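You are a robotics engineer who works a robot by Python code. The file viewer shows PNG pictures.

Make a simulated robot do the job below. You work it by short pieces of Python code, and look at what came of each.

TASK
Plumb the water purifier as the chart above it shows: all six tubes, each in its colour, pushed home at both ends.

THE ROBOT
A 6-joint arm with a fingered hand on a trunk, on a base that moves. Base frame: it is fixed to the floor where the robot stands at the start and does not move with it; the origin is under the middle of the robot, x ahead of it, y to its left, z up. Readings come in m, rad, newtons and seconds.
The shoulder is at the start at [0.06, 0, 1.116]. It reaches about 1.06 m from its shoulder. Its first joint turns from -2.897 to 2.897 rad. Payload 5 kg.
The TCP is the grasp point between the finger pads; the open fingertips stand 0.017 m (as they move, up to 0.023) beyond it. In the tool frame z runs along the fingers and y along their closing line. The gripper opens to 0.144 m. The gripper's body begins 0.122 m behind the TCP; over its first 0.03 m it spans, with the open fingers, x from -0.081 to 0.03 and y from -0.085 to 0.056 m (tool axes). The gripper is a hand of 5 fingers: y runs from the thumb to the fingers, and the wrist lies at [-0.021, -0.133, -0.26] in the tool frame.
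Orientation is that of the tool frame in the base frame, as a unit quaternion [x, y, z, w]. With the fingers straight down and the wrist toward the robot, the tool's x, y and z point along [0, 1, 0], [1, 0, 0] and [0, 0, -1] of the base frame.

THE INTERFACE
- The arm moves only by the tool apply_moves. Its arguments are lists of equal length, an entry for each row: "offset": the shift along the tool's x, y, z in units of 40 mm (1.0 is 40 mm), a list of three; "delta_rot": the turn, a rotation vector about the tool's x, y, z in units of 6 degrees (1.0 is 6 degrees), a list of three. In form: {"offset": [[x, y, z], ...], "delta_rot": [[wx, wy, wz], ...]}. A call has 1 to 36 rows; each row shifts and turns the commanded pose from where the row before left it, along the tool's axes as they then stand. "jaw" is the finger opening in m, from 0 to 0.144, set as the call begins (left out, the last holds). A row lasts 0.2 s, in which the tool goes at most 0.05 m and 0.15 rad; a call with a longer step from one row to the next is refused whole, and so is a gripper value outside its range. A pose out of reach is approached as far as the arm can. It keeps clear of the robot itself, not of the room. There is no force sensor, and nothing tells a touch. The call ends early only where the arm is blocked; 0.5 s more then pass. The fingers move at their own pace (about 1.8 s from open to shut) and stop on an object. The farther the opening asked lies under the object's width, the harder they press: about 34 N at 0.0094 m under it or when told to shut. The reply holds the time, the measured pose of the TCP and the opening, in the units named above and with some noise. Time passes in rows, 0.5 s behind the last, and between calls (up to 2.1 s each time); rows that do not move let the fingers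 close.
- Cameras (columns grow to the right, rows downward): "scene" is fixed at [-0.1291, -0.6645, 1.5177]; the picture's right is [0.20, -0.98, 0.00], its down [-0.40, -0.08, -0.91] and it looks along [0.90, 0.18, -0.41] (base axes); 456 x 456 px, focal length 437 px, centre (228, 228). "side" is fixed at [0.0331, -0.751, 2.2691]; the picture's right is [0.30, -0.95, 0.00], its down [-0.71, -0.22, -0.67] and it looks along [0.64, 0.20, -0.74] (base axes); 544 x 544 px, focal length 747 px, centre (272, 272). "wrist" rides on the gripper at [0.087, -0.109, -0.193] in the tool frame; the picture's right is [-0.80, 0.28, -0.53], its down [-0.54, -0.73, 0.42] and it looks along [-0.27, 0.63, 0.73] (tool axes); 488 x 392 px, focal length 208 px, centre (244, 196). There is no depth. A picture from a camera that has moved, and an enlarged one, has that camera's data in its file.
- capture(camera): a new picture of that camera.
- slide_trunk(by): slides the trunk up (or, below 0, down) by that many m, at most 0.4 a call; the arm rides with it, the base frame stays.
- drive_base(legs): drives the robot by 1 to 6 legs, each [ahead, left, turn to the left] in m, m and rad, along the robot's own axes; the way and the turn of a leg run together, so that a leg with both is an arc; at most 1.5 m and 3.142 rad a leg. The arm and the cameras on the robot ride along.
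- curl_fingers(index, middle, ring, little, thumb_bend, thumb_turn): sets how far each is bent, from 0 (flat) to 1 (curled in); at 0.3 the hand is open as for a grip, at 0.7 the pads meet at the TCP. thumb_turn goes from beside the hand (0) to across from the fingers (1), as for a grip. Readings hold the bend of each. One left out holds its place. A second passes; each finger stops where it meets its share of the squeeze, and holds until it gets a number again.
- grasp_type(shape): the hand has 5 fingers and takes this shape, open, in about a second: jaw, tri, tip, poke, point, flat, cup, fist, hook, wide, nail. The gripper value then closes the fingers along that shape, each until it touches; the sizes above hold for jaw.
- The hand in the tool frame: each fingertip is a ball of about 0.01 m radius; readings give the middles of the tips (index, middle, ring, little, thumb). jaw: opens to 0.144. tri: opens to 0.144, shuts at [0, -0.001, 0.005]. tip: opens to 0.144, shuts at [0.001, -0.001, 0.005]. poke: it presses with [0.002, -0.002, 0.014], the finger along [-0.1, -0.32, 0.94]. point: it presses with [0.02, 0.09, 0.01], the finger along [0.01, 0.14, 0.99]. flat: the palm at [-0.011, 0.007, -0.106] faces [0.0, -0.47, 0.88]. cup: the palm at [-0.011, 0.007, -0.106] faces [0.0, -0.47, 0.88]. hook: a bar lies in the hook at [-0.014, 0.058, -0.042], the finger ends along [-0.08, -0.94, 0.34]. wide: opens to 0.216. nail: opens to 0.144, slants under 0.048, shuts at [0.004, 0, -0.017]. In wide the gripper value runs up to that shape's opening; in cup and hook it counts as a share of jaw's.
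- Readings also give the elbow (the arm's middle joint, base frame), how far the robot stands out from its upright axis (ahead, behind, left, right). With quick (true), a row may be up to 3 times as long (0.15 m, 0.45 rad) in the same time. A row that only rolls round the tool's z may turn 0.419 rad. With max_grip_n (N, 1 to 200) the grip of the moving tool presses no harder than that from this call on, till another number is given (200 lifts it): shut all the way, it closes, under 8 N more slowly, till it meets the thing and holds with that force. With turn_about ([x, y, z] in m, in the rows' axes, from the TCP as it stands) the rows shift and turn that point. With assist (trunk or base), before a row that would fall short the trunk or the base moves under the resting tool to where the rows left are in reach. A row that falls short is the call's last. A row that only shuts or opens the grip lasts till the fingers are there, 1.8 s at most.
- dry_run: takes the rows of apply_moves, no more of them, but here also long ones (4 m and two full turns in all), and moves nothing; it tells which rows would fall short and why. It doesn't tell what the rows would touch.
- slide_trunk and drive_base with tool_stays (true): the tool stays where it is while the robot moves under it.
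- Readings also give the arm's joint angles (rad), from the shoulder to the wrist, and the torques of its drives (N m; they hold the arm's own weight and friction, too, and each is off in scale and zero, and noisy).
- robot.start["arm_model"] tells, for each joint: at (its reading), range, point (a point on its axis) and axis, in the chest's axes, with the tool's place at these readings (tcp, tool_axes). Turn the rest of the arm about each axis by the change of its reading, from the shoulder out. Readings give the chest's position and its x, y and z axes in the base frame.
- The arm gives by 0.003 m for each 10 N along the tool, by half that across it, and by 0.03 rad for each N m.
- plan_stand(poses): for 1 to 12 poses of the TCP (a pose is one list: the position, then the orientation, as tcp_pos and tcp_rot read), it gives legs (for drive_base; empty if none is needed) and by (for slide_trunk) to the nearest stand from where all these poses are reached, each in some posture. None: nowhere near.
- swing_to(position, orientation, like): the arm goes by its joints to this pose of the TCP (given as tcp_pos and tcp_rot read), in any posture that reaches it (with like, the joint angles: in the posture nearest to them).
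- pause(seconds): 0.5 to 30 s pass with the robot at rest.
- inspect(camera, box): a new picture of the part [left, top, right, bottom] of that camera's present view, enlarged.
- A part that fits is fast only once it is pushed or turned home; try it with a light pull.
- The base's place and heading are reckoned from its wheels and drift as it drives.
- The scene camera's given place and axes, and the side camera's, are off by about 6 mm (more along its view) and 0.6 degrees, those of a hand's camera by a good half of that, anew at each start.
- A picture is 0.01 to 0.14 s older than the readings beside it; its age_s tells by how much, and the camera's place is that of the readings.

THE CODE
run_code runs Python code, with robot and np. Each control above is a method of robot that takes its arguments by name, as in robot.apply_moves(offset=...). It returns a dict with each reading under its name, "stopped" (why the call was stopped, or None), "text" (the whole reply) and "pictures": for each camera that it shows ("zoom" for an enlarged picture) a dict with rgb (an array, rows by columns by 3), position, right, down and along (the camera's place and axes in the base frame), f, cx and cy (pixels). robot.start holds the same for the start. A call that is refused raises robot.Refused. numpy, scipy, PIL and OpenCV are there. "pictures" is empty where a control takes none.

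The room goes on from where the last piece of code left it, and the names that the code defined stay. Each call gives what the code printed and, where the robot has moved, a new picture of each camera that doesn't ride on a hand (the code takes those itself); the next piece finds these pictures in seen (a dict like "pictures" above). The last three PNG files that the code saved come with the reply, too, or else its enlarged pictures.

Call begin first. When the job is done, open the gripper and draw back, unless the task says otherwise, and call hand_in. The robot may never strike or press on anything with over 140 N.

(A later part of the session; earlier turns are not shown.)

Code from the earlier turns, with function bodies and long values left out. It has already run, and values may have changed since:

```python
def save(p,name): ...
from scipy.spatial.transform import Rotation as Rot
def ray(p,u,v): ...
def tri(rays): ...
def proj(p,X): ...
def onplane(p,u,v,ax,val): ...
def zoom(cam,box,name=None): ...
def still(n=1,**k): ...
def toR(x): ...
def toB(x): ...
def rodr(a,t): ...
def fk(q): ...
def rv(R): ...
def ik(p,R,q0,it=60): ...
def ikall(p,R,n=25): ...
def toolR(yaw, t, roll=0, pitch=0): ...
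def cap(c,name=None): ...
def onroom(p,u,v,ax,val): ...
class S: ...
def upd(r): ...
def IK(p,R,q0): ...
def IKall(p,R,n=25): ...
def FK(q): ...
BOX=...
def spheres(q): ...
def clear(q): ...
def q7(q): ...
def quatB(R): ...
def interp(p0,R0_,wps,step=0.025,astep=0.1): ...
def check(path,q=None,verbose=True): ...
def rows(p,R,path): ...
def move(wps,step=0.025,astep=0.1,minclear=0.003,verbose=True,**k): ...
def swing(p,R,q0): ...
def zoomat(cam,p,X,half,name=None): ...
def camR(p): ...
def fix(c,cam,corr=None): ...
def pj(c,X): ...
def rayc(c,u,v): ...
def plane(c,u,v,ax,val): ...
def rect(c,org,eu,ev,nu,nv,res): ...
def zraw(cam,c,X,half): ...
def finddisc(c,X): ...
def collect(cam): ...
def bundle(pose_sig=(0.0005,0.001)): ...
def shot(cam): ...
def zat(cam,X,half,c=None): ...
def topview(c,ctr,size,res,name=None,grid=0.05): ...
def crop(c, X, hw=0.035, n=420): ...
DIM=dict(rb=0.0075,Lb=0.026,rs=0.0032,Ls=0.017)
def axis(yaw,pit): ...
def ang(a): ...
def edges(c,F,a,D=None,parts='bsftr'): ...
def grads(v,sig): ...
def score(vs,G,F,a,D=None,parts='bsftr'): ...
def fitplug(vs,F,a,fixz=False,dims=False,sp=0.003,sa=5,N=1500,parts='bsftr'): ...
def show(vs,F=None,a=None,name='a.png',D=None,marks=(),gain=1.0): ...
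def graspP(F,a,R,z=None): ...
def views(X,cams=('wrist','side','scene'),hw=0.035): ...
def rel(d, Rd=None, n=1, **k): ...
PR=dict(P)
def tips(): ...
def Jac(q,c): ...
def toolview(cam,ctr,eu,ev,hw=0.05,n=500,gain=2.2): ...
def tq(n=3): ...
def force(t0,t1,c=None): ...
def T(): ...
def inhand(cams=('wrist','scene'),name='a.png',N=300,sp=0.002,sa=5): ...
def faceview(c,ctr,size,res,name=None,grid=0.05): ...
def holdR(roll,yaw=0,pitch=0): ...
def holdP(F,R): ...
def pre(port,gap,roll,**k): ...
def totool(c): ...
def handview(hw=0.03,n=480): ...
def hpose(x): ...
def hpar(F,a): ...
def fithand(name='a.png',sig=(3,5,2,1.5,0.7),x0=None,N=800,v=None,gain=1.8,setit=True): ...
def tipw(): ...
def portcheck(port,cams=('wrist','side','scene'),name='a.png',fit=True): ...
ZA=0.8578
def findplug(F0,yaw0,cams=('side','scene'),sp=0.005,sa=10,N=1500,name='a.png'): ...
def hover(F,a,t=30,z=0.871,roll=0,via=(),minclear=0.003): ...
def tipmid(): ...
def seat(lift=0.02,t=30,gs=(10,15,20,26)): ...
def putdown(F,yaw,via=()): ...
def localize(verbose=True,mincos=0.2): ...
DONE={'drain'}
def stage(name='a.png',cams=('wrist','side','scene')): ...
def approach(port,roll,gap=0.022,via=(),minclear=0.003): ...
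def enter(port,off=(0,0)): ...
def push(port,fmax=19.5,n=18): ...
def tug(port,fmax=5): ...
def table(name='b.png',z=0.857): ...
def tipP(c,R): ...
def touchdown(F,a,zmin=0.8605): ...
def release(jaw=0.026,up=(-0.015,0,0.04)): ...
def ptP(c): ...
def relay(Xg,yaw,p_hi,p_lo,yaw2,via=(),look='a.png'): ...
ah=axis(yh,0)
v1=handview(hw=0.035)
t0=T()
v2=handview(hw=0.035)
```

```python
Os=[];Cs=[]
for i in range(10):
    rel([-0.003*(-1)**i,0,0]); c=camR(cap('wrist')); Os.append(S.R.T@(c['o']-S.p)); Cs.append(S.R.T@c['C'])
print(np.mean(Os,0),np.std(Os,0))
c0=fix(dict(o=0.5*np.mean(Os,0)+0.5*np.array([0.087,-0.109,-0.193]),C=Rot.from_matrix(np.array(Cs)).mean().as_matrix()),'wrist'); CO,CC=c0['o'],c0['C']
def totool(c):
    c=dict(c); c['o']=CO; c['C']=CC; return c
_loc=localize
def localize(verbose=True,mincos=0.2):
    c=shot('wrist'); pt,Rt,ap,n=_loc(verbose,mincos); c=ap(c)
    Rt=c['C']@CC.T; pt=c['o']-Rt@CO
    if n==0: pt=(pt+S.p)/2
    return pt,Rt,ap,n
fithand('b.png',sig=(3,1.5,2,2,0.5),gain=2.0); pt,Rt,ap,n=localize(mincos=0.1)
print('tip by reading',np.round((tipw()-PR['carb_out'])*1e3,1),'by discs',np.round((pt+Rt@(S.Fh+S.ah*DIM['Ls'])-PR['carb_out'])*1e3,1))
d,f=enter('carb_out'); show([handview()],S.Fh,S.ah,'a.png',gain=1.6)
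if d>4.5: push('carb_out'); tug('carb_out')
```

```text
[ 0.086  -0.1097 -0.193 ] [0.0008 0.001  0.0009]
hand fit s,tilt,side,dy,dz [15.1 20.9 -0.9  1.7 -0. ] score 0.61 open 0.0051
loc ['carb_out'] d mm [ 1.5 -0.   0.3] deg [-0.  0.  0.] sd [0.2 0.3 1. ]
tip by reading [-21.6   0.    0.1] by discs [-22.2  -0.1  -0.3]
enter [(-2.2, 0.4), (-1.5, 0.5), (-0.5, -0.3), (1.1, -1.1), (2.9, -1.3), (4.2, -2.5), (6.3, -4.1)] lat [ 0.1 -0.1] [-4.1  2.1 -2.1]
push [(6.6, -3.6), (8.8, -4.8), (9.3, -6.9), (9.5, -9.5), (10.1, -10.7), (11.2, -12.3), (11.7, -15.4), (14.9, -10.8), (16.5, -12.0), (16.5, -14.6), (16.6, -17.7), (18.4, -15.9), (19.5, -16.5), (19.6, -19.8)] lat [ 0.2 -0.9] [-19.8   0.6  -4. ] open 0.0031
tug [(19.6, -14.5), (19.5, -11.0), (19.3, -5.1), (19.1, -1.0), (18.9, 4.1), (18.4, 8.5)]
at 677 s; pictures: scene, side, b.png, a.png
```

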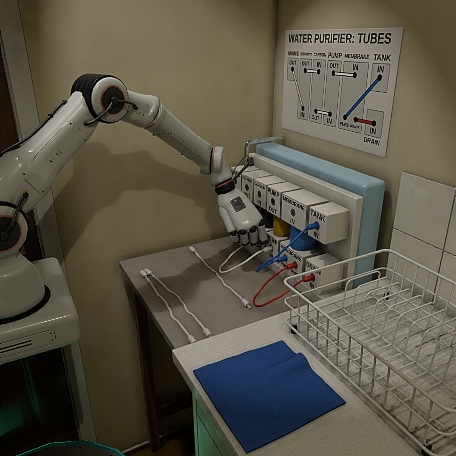

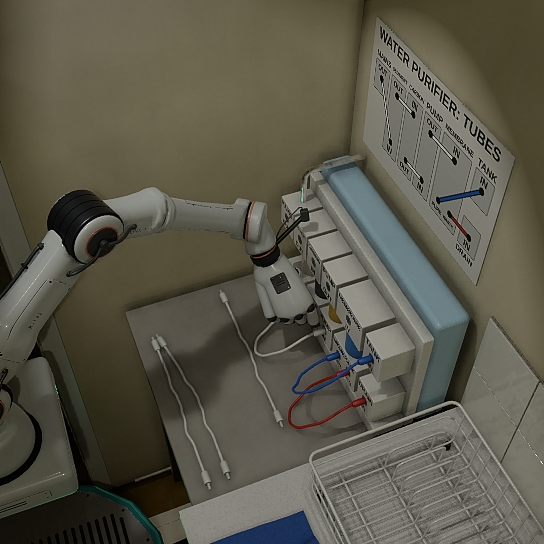

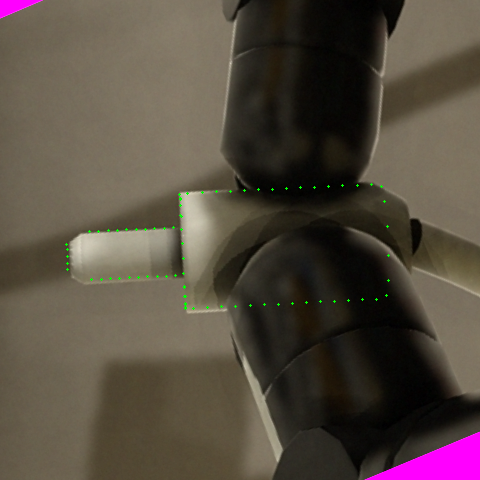

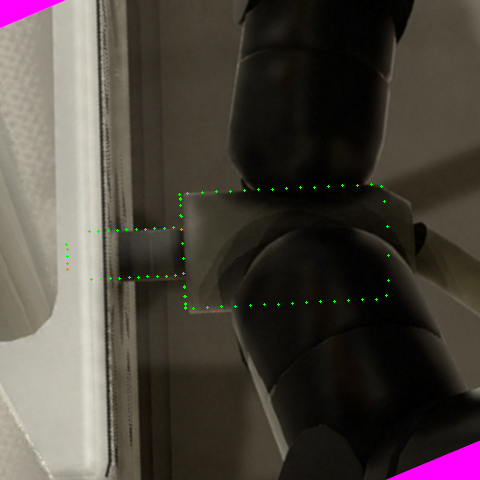

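```python
release(); move([([1.0,0.57,1.03],toolR(12,35,14))],step=0.02); DONE.add('carb_out')
portcheck('carb_out')
move([([0.97,0.47,1.08],toolR(10,42,10))],step=0.02); table()
sc=shot('scene');sd=shot('side')
zs=zat('scene',[1.14,0.69,1.15],45,sc); zd=zat('side',[1.14,0.69,1.15],60,sd)
vs=[crop(zs,[1.14,0.69,1.15],0.09),crop(zd,[1.14,0.69,1.15],0.09)]; show(vs,None,None,'c.png',gain=1.4,marks=[[1.14,0.692,1.114],[1.14,0.692,1.19],[1.10,0.692,1.114]])
```

```text
path 6 worst (0.035, 'idx1', 'blocks', 0) maxjump 0.10 limit margin 0.12 qend [-0.46  0.33  1.95  2.39 -0.81 -0.12]
at [0.9998 0.5699 1.0292] err mm [-0.2 -0.1 -0.8] deg [-0.25 -0.11 -0.26] open 0.0259
carb_out face rel port mm [-0.   0.3 -0.3] [ 1.3 -1.4] score 0.74
path 6 worst (0.095, 'idx1', 'blocks', 0) maxjump 0.05 limit margin 0.37 qend [-0.35  0.1   2.2   2.13 -0.77  0.05]
at [0.9692 0.4703 1.0793] err mm [-0.8  0.3 -0.7] deg [0.21 0.   0.35] open 0.0259
at 685 s; pictures: scene, side, a.png, b.png, c.png
```

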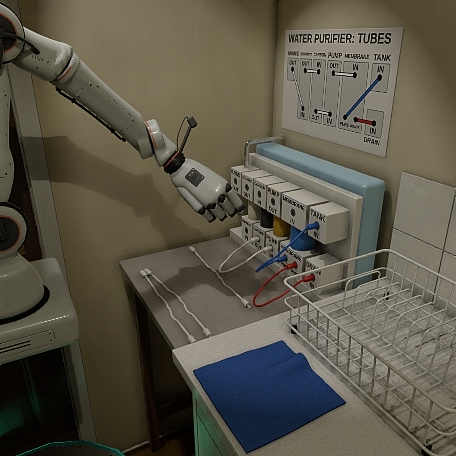

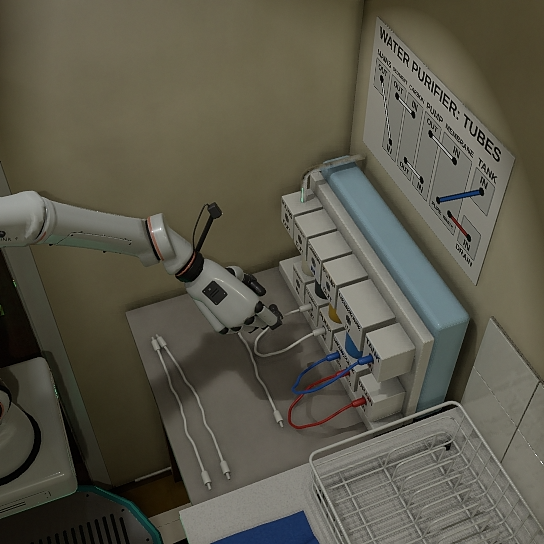

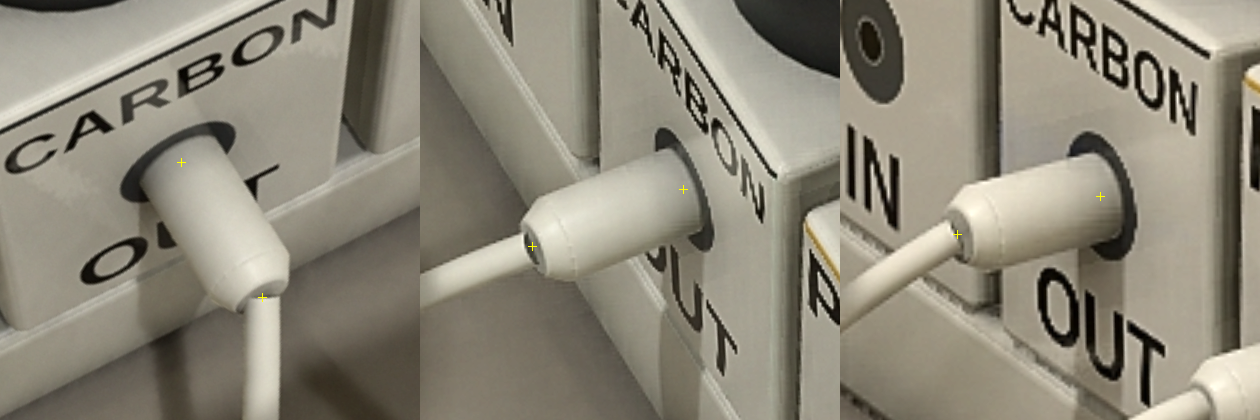

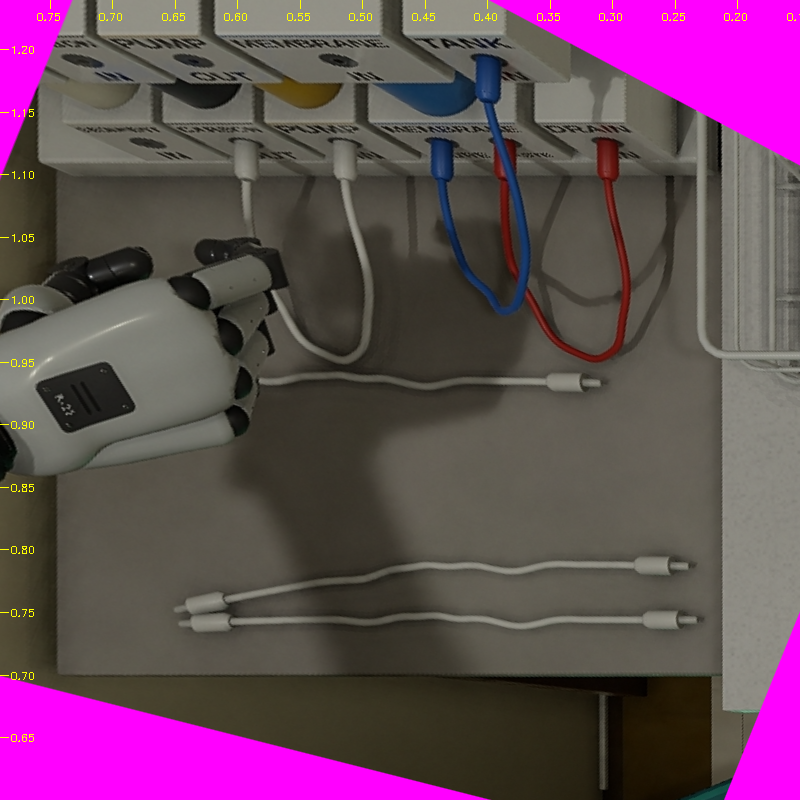

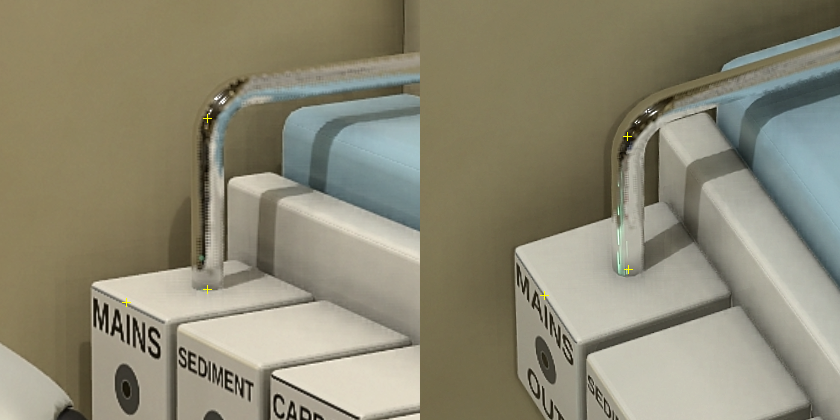

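```python
BOX['pipe']=([1.132,0.684,1.11],[1.30,0.70,1.21]); SG=0.017
move([([0.93,0.54,0.99],toolR(40,42)),([0.87,0.56,0.97],toolR(88,30))],step=0.02,astep=0.08,jaw=0.029)
F,a=findplug([0.942,0.706],89,('wrist','scene'),sp=0.003,sa=4,N=800,name='b.png')
F,a=hover(F,a,t=28)
```

```text
path 18 worst (0.126, 'idx1', 'blocks', 0) maxjump 0.20 limit margin 0.08 qend [-0.06  0.19  2.41 -0.95 -0.47  1.56]
at [0.8709 0.5597 0.9694] err mm [ 0.9 -0.3 -0.6] deg [ 0.04  0.16 -0.13] open 0.027
plug [0.9371 0.7069 0.859 ] [91.4  3. ] score 0.75
path 3 worst (0.016, 'idx1', 'table', 2) maxjump 0.04 limit margin 0.50 qend [-0.35  0.66  2.05 -0.35 -0.45  1.1 ]
at [0.939  0.6955 0.8548] err mm [0.9 0.7 0.3] deg [-0.03  0.3  -0.35] open 0.027
wrist sees [0.9375 0.7088 0.8578] [90.6  1. ] score 0.79 diff [ 0.4  1.9 -1.2]
at 694 s; pictures: scene, side, b.png, a.png
```

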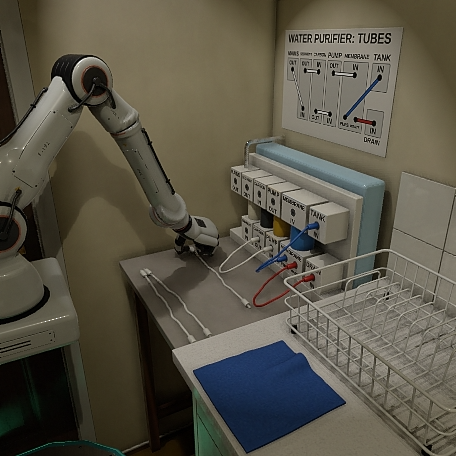

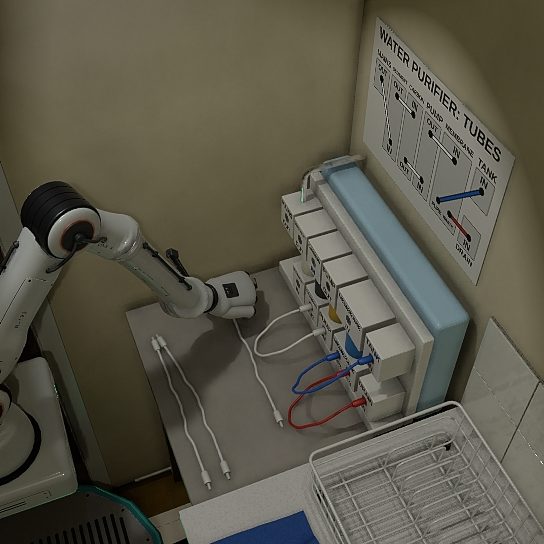

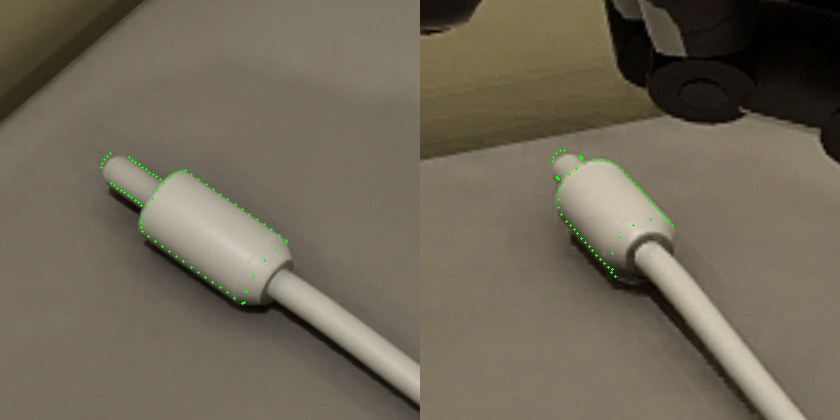

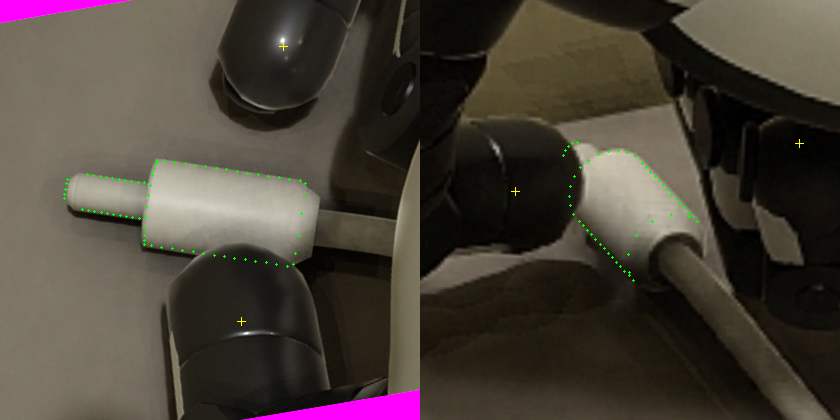

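```python
F[1]-=0.001
touchdown(F,a); x=seat(t=28,gs=(12,20,28,30))
assert S.r['opening']>0.002 and 10<x[0]<21
upd(still(1,jaw=0.0,max_grip_n=22))
move([([0.87,0.69,0.90],toolR(95,34)),([0.87,0.67,1.02],toolR(95,48)),([0.90,0.60,1.14],toolR(92,58)),([0.93,0.56,1.215],toolR(84,65))],step=0.012,astep=0.06,minclear=0.012)
zoom('scene',[110,120,330,340],'b.png');
```

```text
down 7 [0.9367 0.6893 0.8622] [2.5 1.2 4.3] xy err [-1.  -1.5]
openings [0.0103, 0.0079, 0.008, 0.0066, 0.005, 0.0049]
hand fit s,tilt,side,dy,dz [16.1 20.3 -0.3  0.3  0. ] score 0.73 open 0.0049
path 38 worst (0.028, 'idx1', 'table', 0) maxjump 0.06 limit margin 0.24 qend [ 0.17  0.03  2.21 -1.2  -1.02  2.55]
at [0.9306 0.5589 1.216 ] err mm [ 0.6 -1.1  1. ] deg [-0.27  0.04  0.5 ] open 0.0042
at 719 s; pictures: scene, side, a.png, b.png
```

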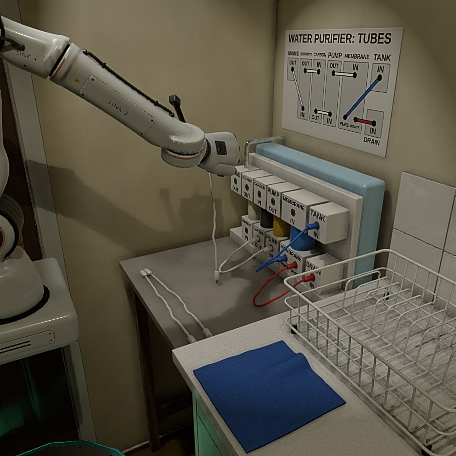

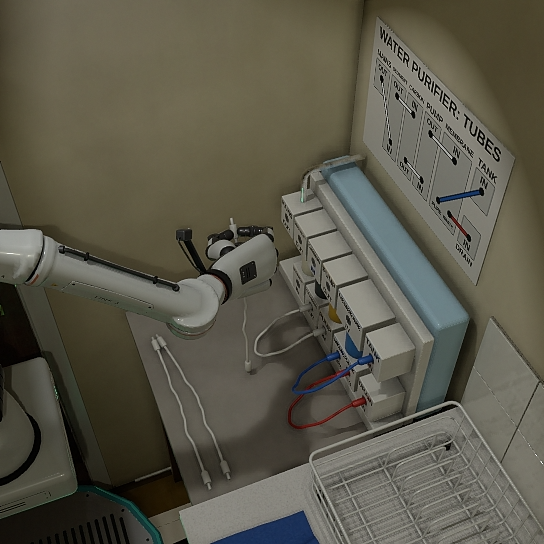

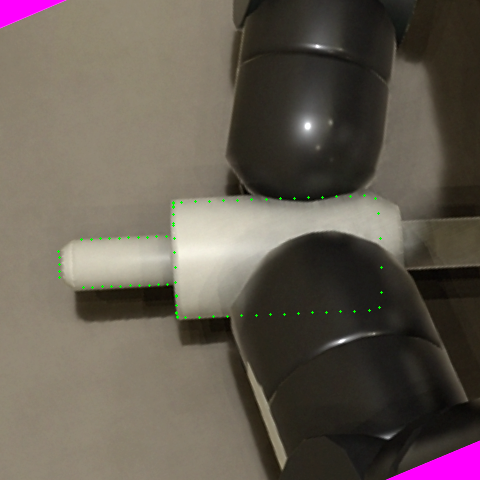

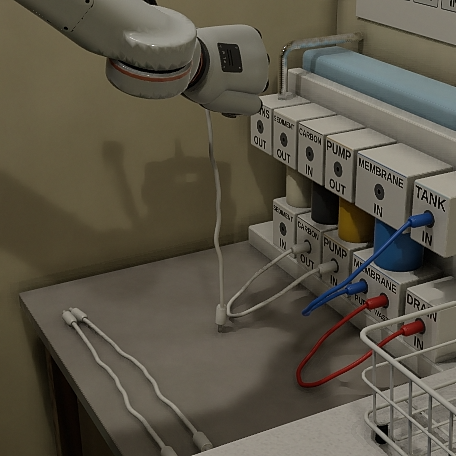

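```python
move([([0.96,0.53,1.228],toolR(50,68,10)),([0.96,0.50,1.228],toolR(15,65,30))],step=0.015,astep=0.05,minclear=0.03)
upd(robot.pause(seconds=1.0))
move([([0.97,0.47,1.19],toolR(5,60,28)),([1.0,0.41,1.14],toolR(-10,48,15)),([1.035,0.385,1.09],toolR(-15,34,3))],step=0.012,astep=0.05,minclear=0.02)
stage('a.png'); zoom('scene',[130,170,330,370],'b.png'); table('c.png')
```

```text
path 27 worst (0.143, 'curl3', 'blocks', 0) maxjump 0.44 limit margin 0.18 qend [-0.33 -0.22  2.28  2.17 -0.53  0.17]
at [0.957  0.4996 1.2266] err mm [-3.  -0.4 -1.4] deg [ 0.23 -0.19 -0.23] open 0.0042
path 20 worst (0.052, 'th1', 'blocks', 19) maxjump 0.05 limit margin 0.28 qend [-0.28  0.42  1.71  2.58 -1.31  0.03]
at [1.0376 0.3861 1.0884] err mm [ 2.6  1.1 -1.6] deg [ 0.53 -0.17  0.2 ] open 0.0046
hand fit s,tilt,side,dy,dz [16.5 19.1  1.6  0.2  0.3] score 0.67 open 0.0046
loc ['pump_out', 'mem_in'] d mm [-0.1 -0.6 -0.5] deg [ 0.01  0.02 -0.01] sd [0.1 0.1 0.3]
3-view [16.6 18.2  0.3 -0.1 -0.3] score 0.65
at 734 s; pictures: scene, side, a.png, b.png, c.png
```

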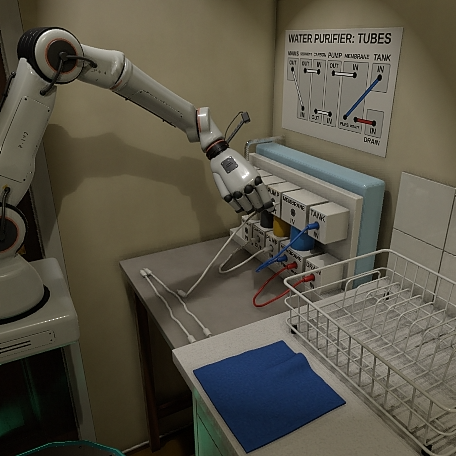

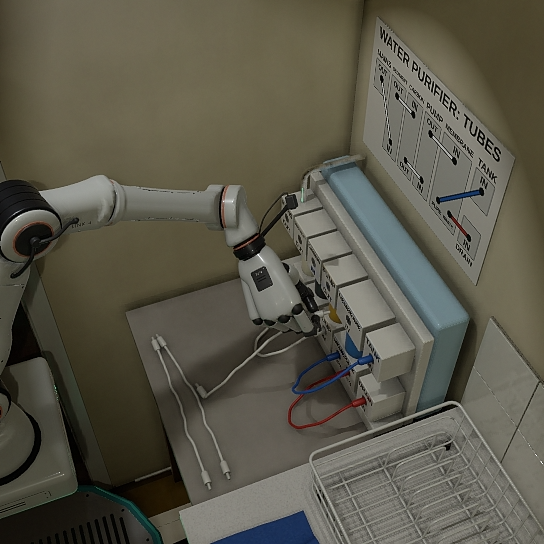

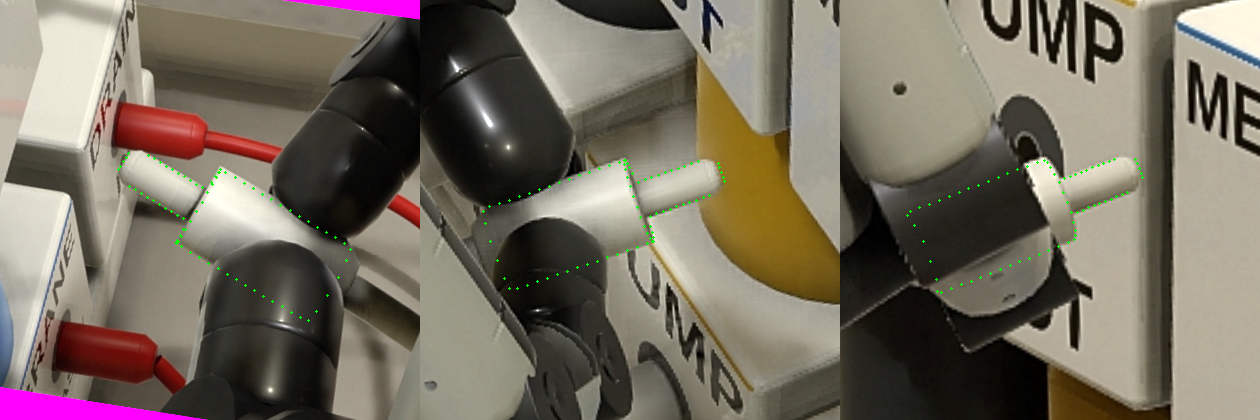

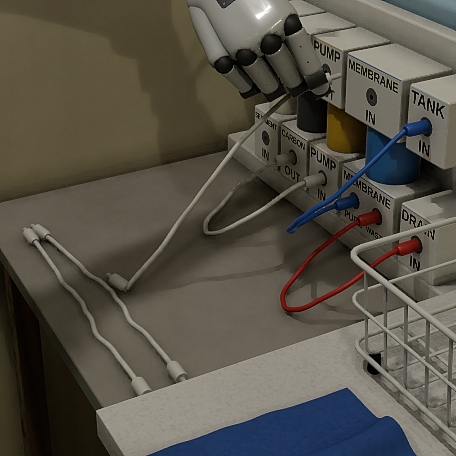

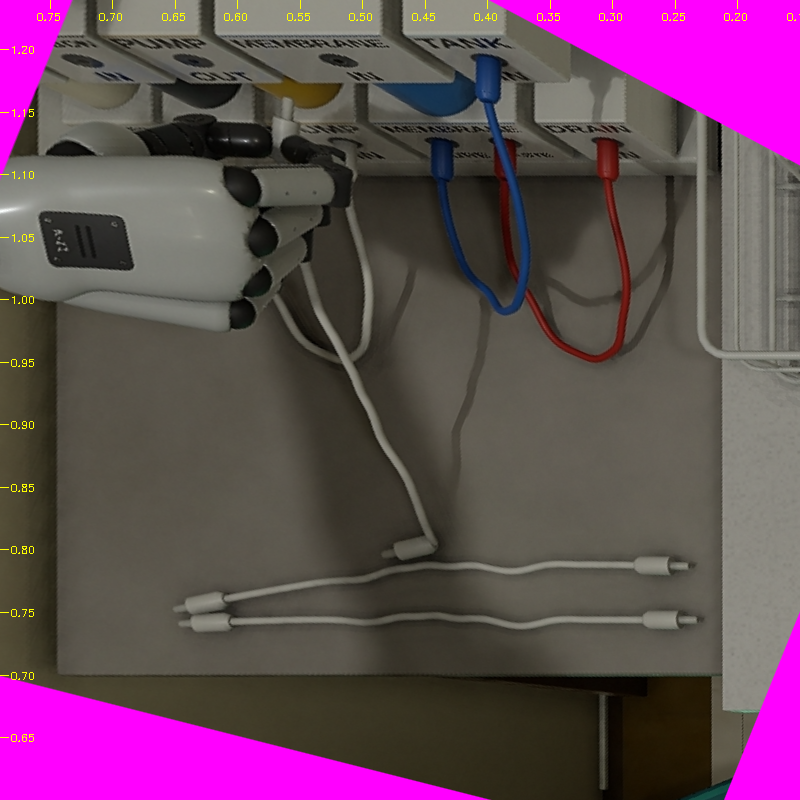

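```python
approach('mem_in',0); zoom('scene',[130,170,330,370],'a.png'); table('c.png')
```

```text
path 8 worst (0.044, 'idx1', 'blocks', 7) maxjump 0.07 limit margin 0.20 qend [-0.18  0.47  1.61  2.66 -1.24 -0.53]
at [1.0477 0.366  1.067 ] err mm [-0.5 -0.9  1.6] deg [-0.46 -0.04 -0.02] open 0.0046
hand fit s,tilt,side,dy,dz [16.7 18.9  0.6  0.3 -0.2] score 0.54 open 0.0046
loc [] d mm [0. 0. 0.] deg [0. 0. 0.] sd [1. 1. 1.]
tip by reading [-22.4  -1.4   1.2] by discs [-22.3  -0.8   0.6] dir [-0.3 -0.6]
at 736 s; pictures: scene, side, b.png, a.png, c.png
```

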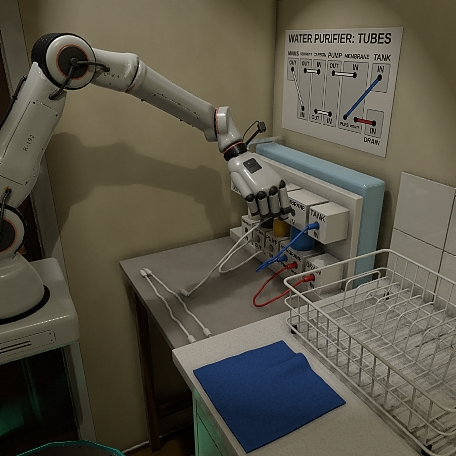

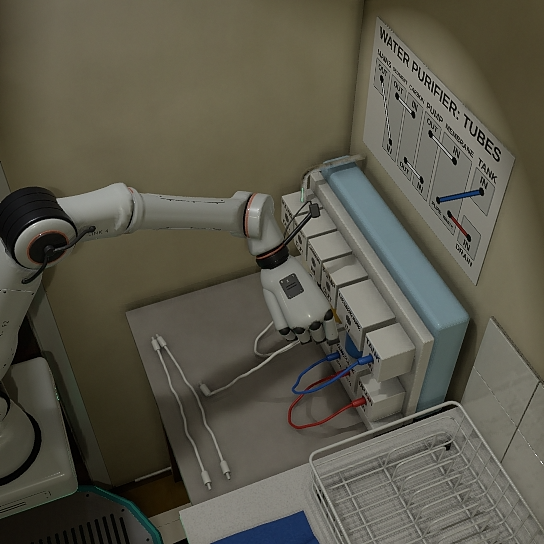

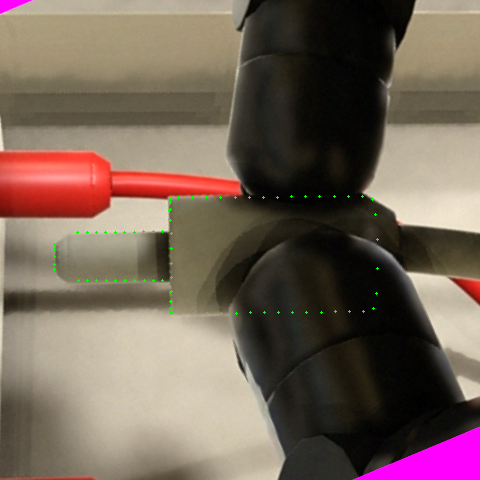

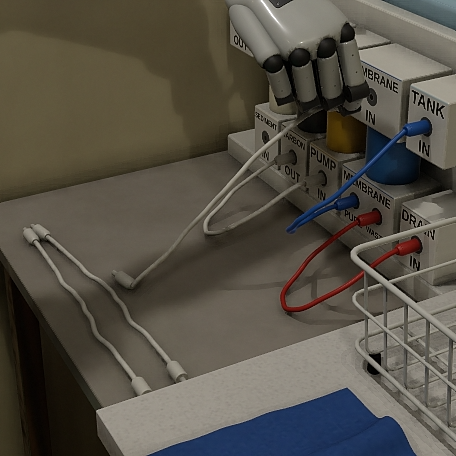

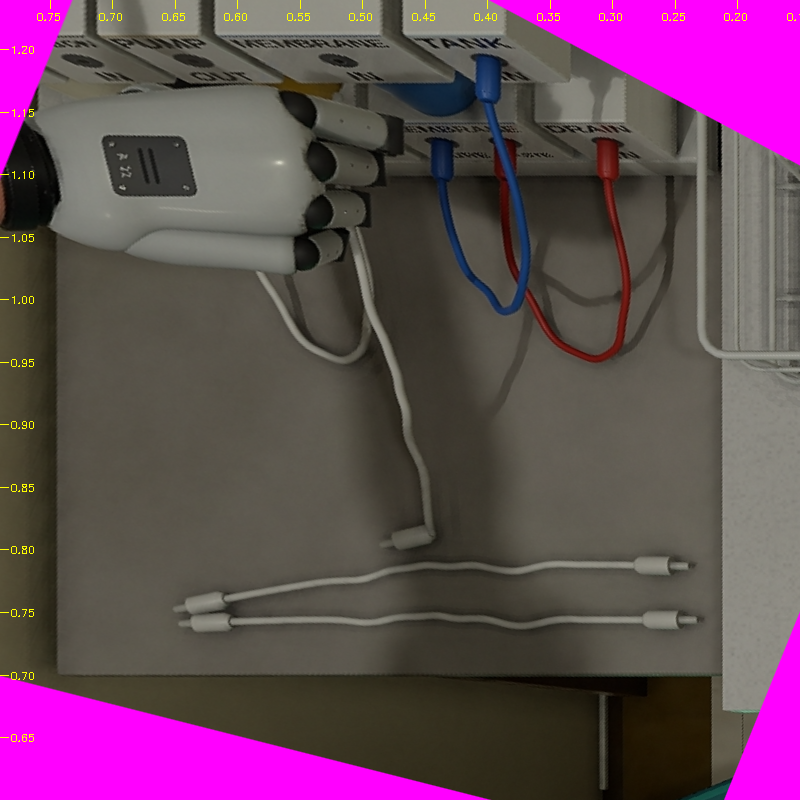

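```python
d,f=enter('mem_in')
if d>4.5:
    push('mem_in'); tug('mem_in'); release(); move([([1.0,0.44,1.15],toolR(5,38,0))],step=0.02); DONE.add('mem_in')
    portcheck('mem_in'); move([([1.0,0.54,1.16],toolR(10,45,15))],step=0.02); table(); zoom('scene',[130,170,330,370],'c.png')
```

```text
enter [(-2.4, -0.3), (0.5, -0.6), (0.7, 0.2), (2.3, -0.9), (4.3, -2.3), (4.1, -4.5), (6.4, -3.0)] lat [0.2 0.7] [-3.  -0.7 -1. ]
push [(6.7, -4.1), (7.5, -6.2), (8.1, -6.7), (10.1, -10.7), (11.2, -12.0), (11.6, -14.0), (14.3, -9.9), (14.7, -13.9), (14.9, -17.2), (16.6, -16.6), (16.9, -17.9), (17.5, -19.0), (18.4, -21.1)] lat [ 0.1 -0.9] [-21.1  -0.7  -2.3] open 0.0035
tug [(18.4, -16.0), (18.2, -10.6), (18.2, -7.2), (18.1, -4.7), (16.9, 2.4), (15.2, 9.8)]
path 6 worst (0.042, 'idx1', 'blocks', 0) maxjump 0.10 limit margin 0.19 qend [-0.36  0.14  1.97  2.35 -1.09 -0.13]
at [0.9995 0.4391 1.1502] err mm [-0.5 -0.9  0.2] deg [ 0.12 -0.15  0.35] open 0.0268
mem_in face rel port mm [-1.  -0.7  0.4] [-0.2  0.7] score 0.74
path 6 worst (0.107, 'idx1', 'blocks', 5) maxjump 0.03 limit margin 0.44 qend [-0.44  0.09  1.98  2.42 -0.9  -0.09]
at [0.9994 0.5418 1.1588] err mm [-0.6  1.8 -1.2] deg [ 0.08 -0.29 -0.24] open 0.0268
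at 765 s; pictures: scene, side, a.png, b.png, c.png
```

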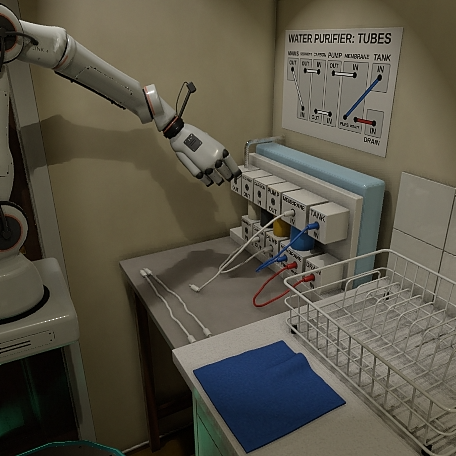

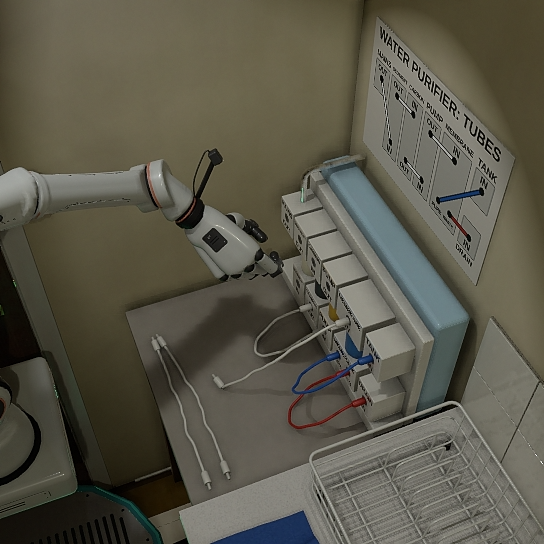

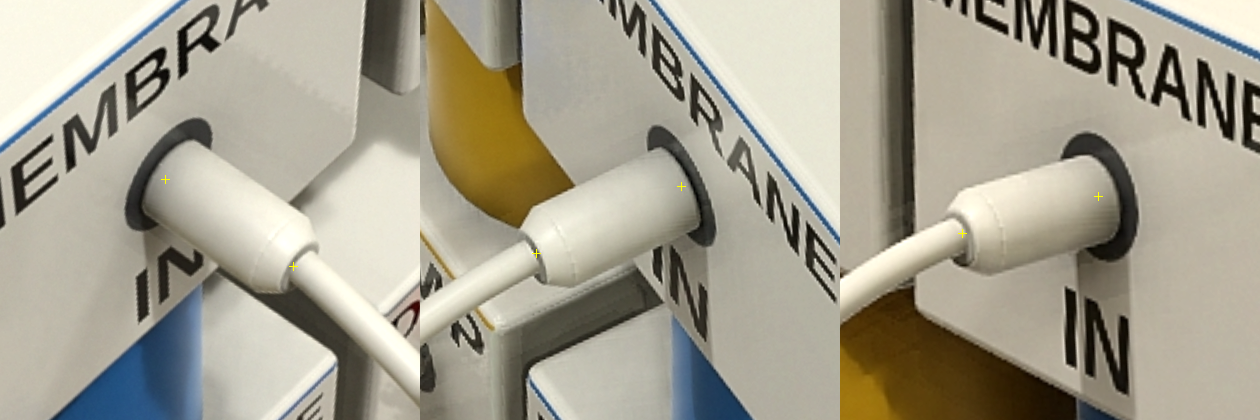

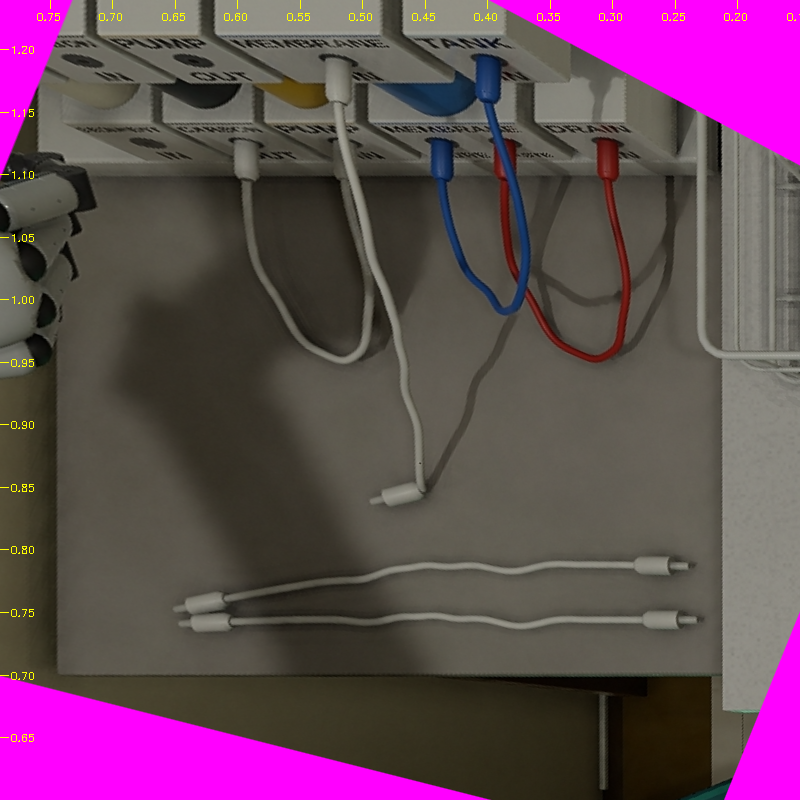

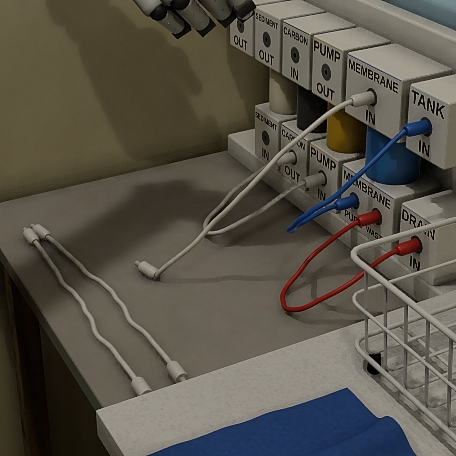

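```python
F,a=findplug([0.841,0.481],104,sp=0.004,sa=8,name='b.png')
sc=shot('scene');sd=shot('side')
print('tube pts'); 
zs=zat('scene',[0.9,0.44,0.92],50,sc); zd=zat('side',[0.9,0.44,0.92],60,sd)
J=F-0.029*axis(ang(a)[0],0); J[2]=ZA; print(J)
def arcwps(J,y0,y1,t,r,z,n=5):
    out=[]
    for y in np.linspace(y0,y1,n):
        R=toolR(y,t); c=J+r*axis(y,0); c[2]=z; out.append((tipP(c,R),R))
    return out
for t in (-10,0):
    w0=arcwps(J,104,195,t,0.022,0.865)
    for q in IKall(*w0[0]):
        print(t,np.round(q,2)); check(interp(*w0[0],w0[1:],0.01,0.06),q)
for y,t in [(190,22),(195,25),(185,20)]:
    p,R=arcwps(J,y,y,t,0.013,0.863)[0]; print(y,t,[(np.round(q,2),clear(q)) for q in IKall(p,R)])
```

```text
plug [0.8417 0.478  0.8588] [103.   -1.4] score 0.81
tube pts
[0.8482 0.4497 0.8578]
-10 [-0.18  0.39  2.44  0.38 -0.42 -0.31]
path 28 worst (0.01, 'idx1', 'table', 0) maxjump 0.14 limit margin 0.12 qend [ 0.18  0.6   2.02 -1.98 -1.07  0.67]
0 [-0.06  0.4   2.42 -0.26 -0.39  0.29]
path 28 worst (0.01, 'idx1', 'table', 0) maxjump 0.14 limit margin 0.15 qend [ 0.14  0.67  1.89 -2.11 -1.19  0.97]
190 22 [(array([ 0.1 ,  0.89,  1.56,  0.09,  1.54, -2.48]), (0.008, 'idx1', 'table')), (array([ 0.1 ,  0.89,  1.56, -2.15, -1.54,  1.56]), (0.008, 'idx1', 'table'))]
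195 25 [(array([ 0.07,  0.94,  1.47, -2.16, -1.65,  1.62]), (0.008, 'idx1', 'table')), (array([ 0.07,  0.94,  1.47, -0.01,  1.65, -2.51]), (0.008, 'idx1', 'table'))]
185 20 [(array([ 0.12,  0.84,  1.63, -2.12, -1.45,  1.52]), (0.008, 'idx1', 'table')), (array([ 0.12,  0.84,  1.63,  0.19,  1.45, -2.46]), (0.008, 'idx1', 'table'))]
at 765 s; pictures: b.png
```

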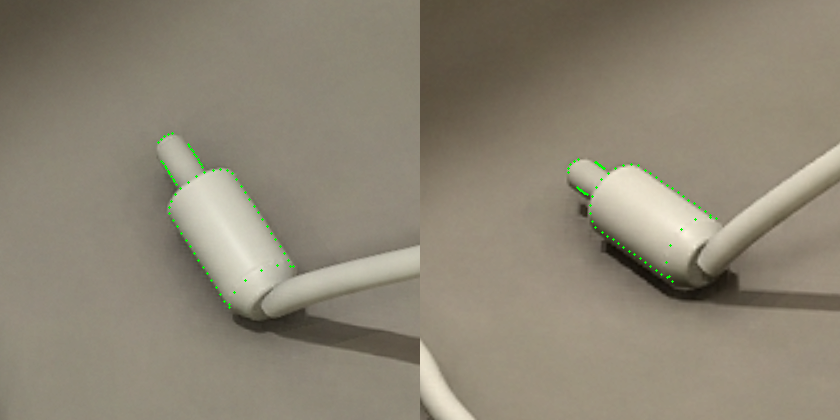

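```python
tt=-20; w0=arcwps(J,103,195,tt,0.0235,0.866,6); R=w0[0][1]
path=[([0.94,0.58,1.0],toolR(35,42)),([0.88,0.57,0.93],toolR(70,34)),([0.85,0.53,0.92],toolR(85,10,-8)),(w0[0][0]+[-0.003,0.012,0.035],R)]
ok,wst,q=check(interp(S.p,S.R,path,0.015,0.06))
check(interp(*path[-1],[w0[0]]+w0[1:],0.01,0.06),q)
```

```text
path 43 worst (0.046, 'idx1', 'table', 42) maxjump 0.14 limit margin 0.03 qend [-0.36  0.3   2.45  1.11 -0.49 -0.92]
path 34 worst (0.011, 'idx1', 'table', 3) maxjump 0.12 limit margin 0.07 qend [ 0.22  0.55  2.14 -1.81 -1.    0.33]
at 765 s; pictures: none, as the robot has not moved
```

```python
move(path,step=0.015,astep=0.06,jaw=0.029)
move([(w0[0][0]+[0,0,0.006],R)],step=0.008)
vs=views(F-0.008*a,('wrist','scene'),hw=0.045); show(vs,F,a,'a.png',gain=1.6,marks=tips()); zoom('scene',[150,230,250,330],'b.png');
```

```text
path 43 worst (0.046, 'idx1', 'table', 42) maxjump 0.14 limit margin 0.03 qend [-0.36  0.3   2.45  1.11 -0.49 -0.92]
at [0.8439 0.4751 0.8876] err mm [ 1.2 -0.9  1.2] deg [0.01 0.19 0.04] open 0.028
path 5 worst (0.017, 'idx1', 'table', 4) maxjump 0.04 limit margin 0.12 qend [-0.32  0.39  2.44  0.94 -0.54 -0.75]
at [0.8458 0.4631 0.8575] err mm [ 0.2 -0.9  0.1] deg [0.01 0.19 0.04] open 0.028
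at 776 s; pictures: scene, side, a.png, b.png
```

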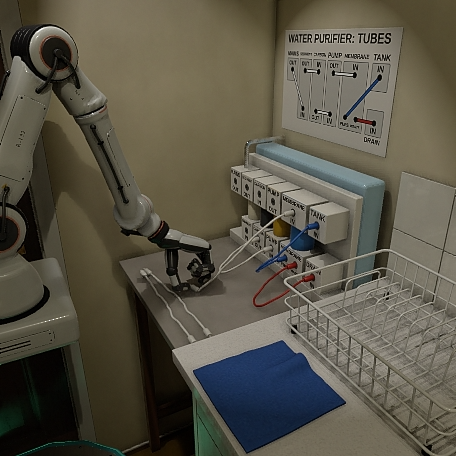

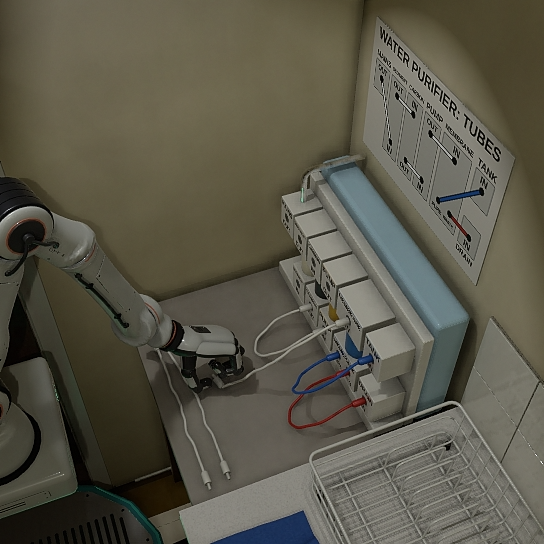

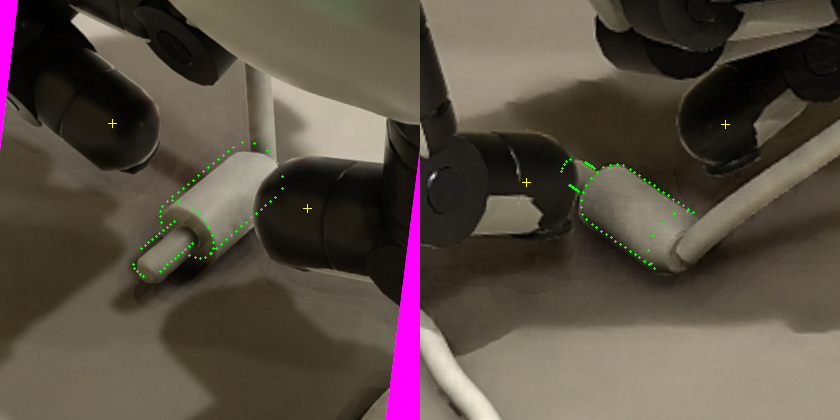

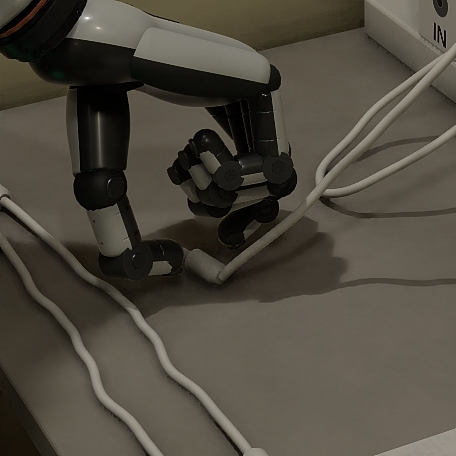

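```python
move([(w0[0][0]+[0,0,-0.003],R)],step=0.005,verbose=False)
upd(still(1,jaw=0.0,max_grip_n=4)); upd(still(4)); print(S.r['opening'])
move(w0,step=0.008,astep=0.06); print(S.r['opening'])
rel([0,0,-0.002]); v1=handview(hw=0.04); upd(still(1,jaw=0.026)); upd(still(3)); v2=handview(hw=0.04)
rel([0,0,0.03],n=3); show([v1,v2,handview(hw=0.04)],None,None,'a.png',gain=1.6); zoom('scene',[130,200,280,350],'b.png');
```

```text
0.0071
path 31 worst (0.011, 'idx1', 'table', 0) maxjump 0.12 limit margin 0.07 qend [ 0.22  0.55  2.14 -1.81 -1.    0.33]
at [0.832  0.4455 0.8507] err mm [-2.1 -1.2 -0.7] deg [ 0.26  0.06 -0.06] open 0.0061
0.0061
at 791 s; pictures: scene, side, a.png, b.png
```

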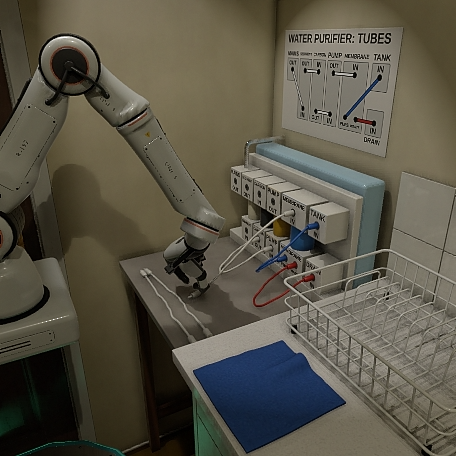

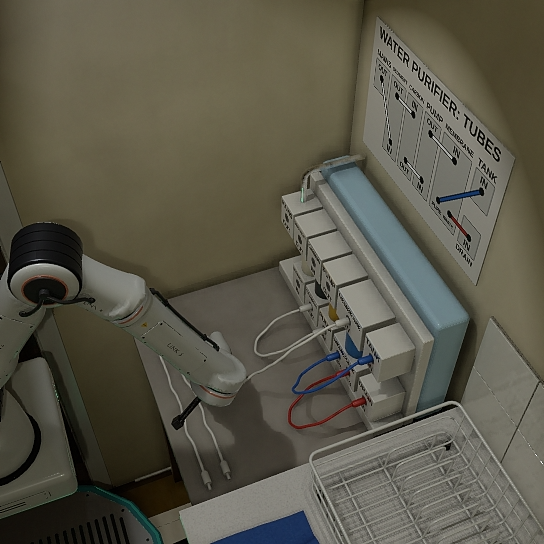

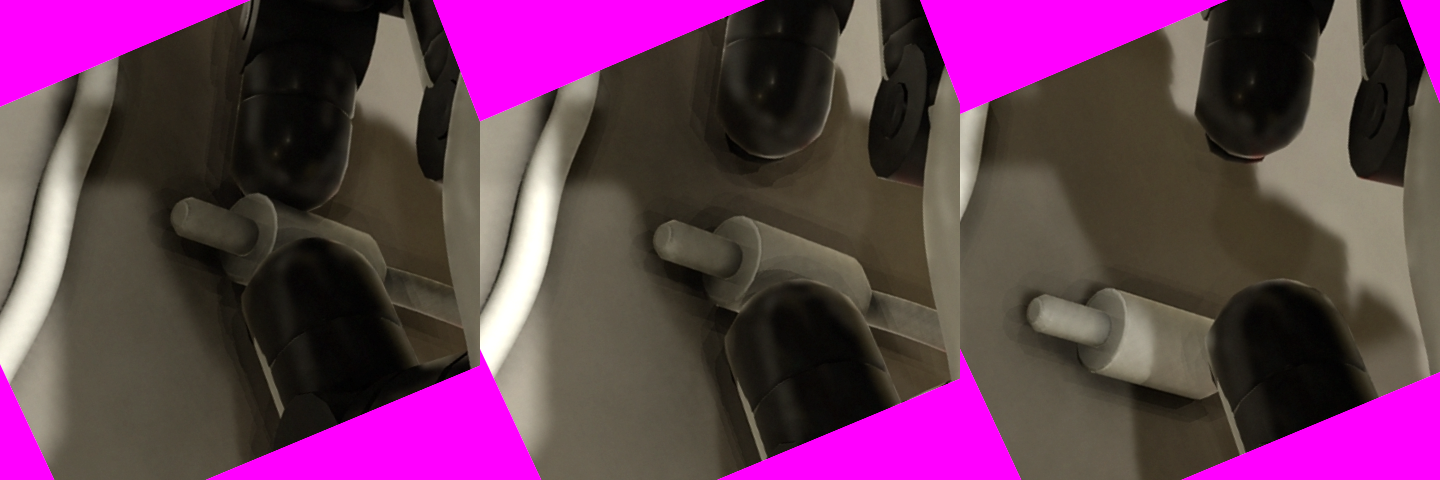

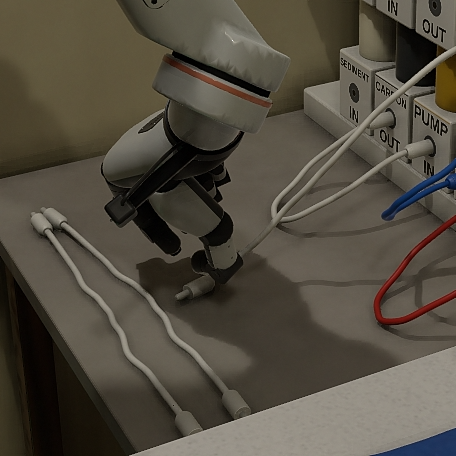

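```python
F,a=findplug([0.819,0.44],195,('wrist','scene'),sp=0.004,sa=8,name='b.png')
SG=0.0155; y=ang(a)[0]; ah=axis(y,0); R=toolR(y,20)
move([(graspP(F,ah,R,0.888),R)],step=0.01,astep=0.06,jaw=0.029)
move([(graspP(F,ah,R,0.871),R)],step=0.008)
vs=views(F-0.008*a,('wrist','scene')); F,a,_,s=fitplug(vs,F,a,N=500,sp=0.003,sa=4); print(F,ang(a),s); show(vs,F,a,'a.png',gain=1.8,marks=tips()); zoom('scene',[130,200,280,350],'c.png');
```

```text
plug [0.8207 0.4359 0.8578] [-163.6   -1.2] score 0.81
path 12 worst (0.033, 'idx1', 'table', 11) maxjump 0.11 limit margin 0.45 qend [ 0.09  0.84  1.56 -2.17 -1.6   1.52]
at [0.8317 0.4404 0.8697] err mm [-1.3  0.2 -1.3] deg [-0.05 -0.16  0.01] open 0.0282
path 2 worst (0.016, 'idx1', 'table', 1) maxjump 0.02 limit margin 0.68 qend [ 0.08  0.87  1.55 -2.18 -1.57  1.5 ]
at [0.8335 0.4407 0.8538] err mm [ 0.5  0.5 -0.2] deg [-0.13  0.2   0.12] open 0.0282
[0.8211 0.4366 0.8565] (np.float64(-163.41493023767413), np.float64(0.5795908121715103)) 0.7877961441152554
at 794 s; pictures: scene, side, b.png, a.png, c.png
```

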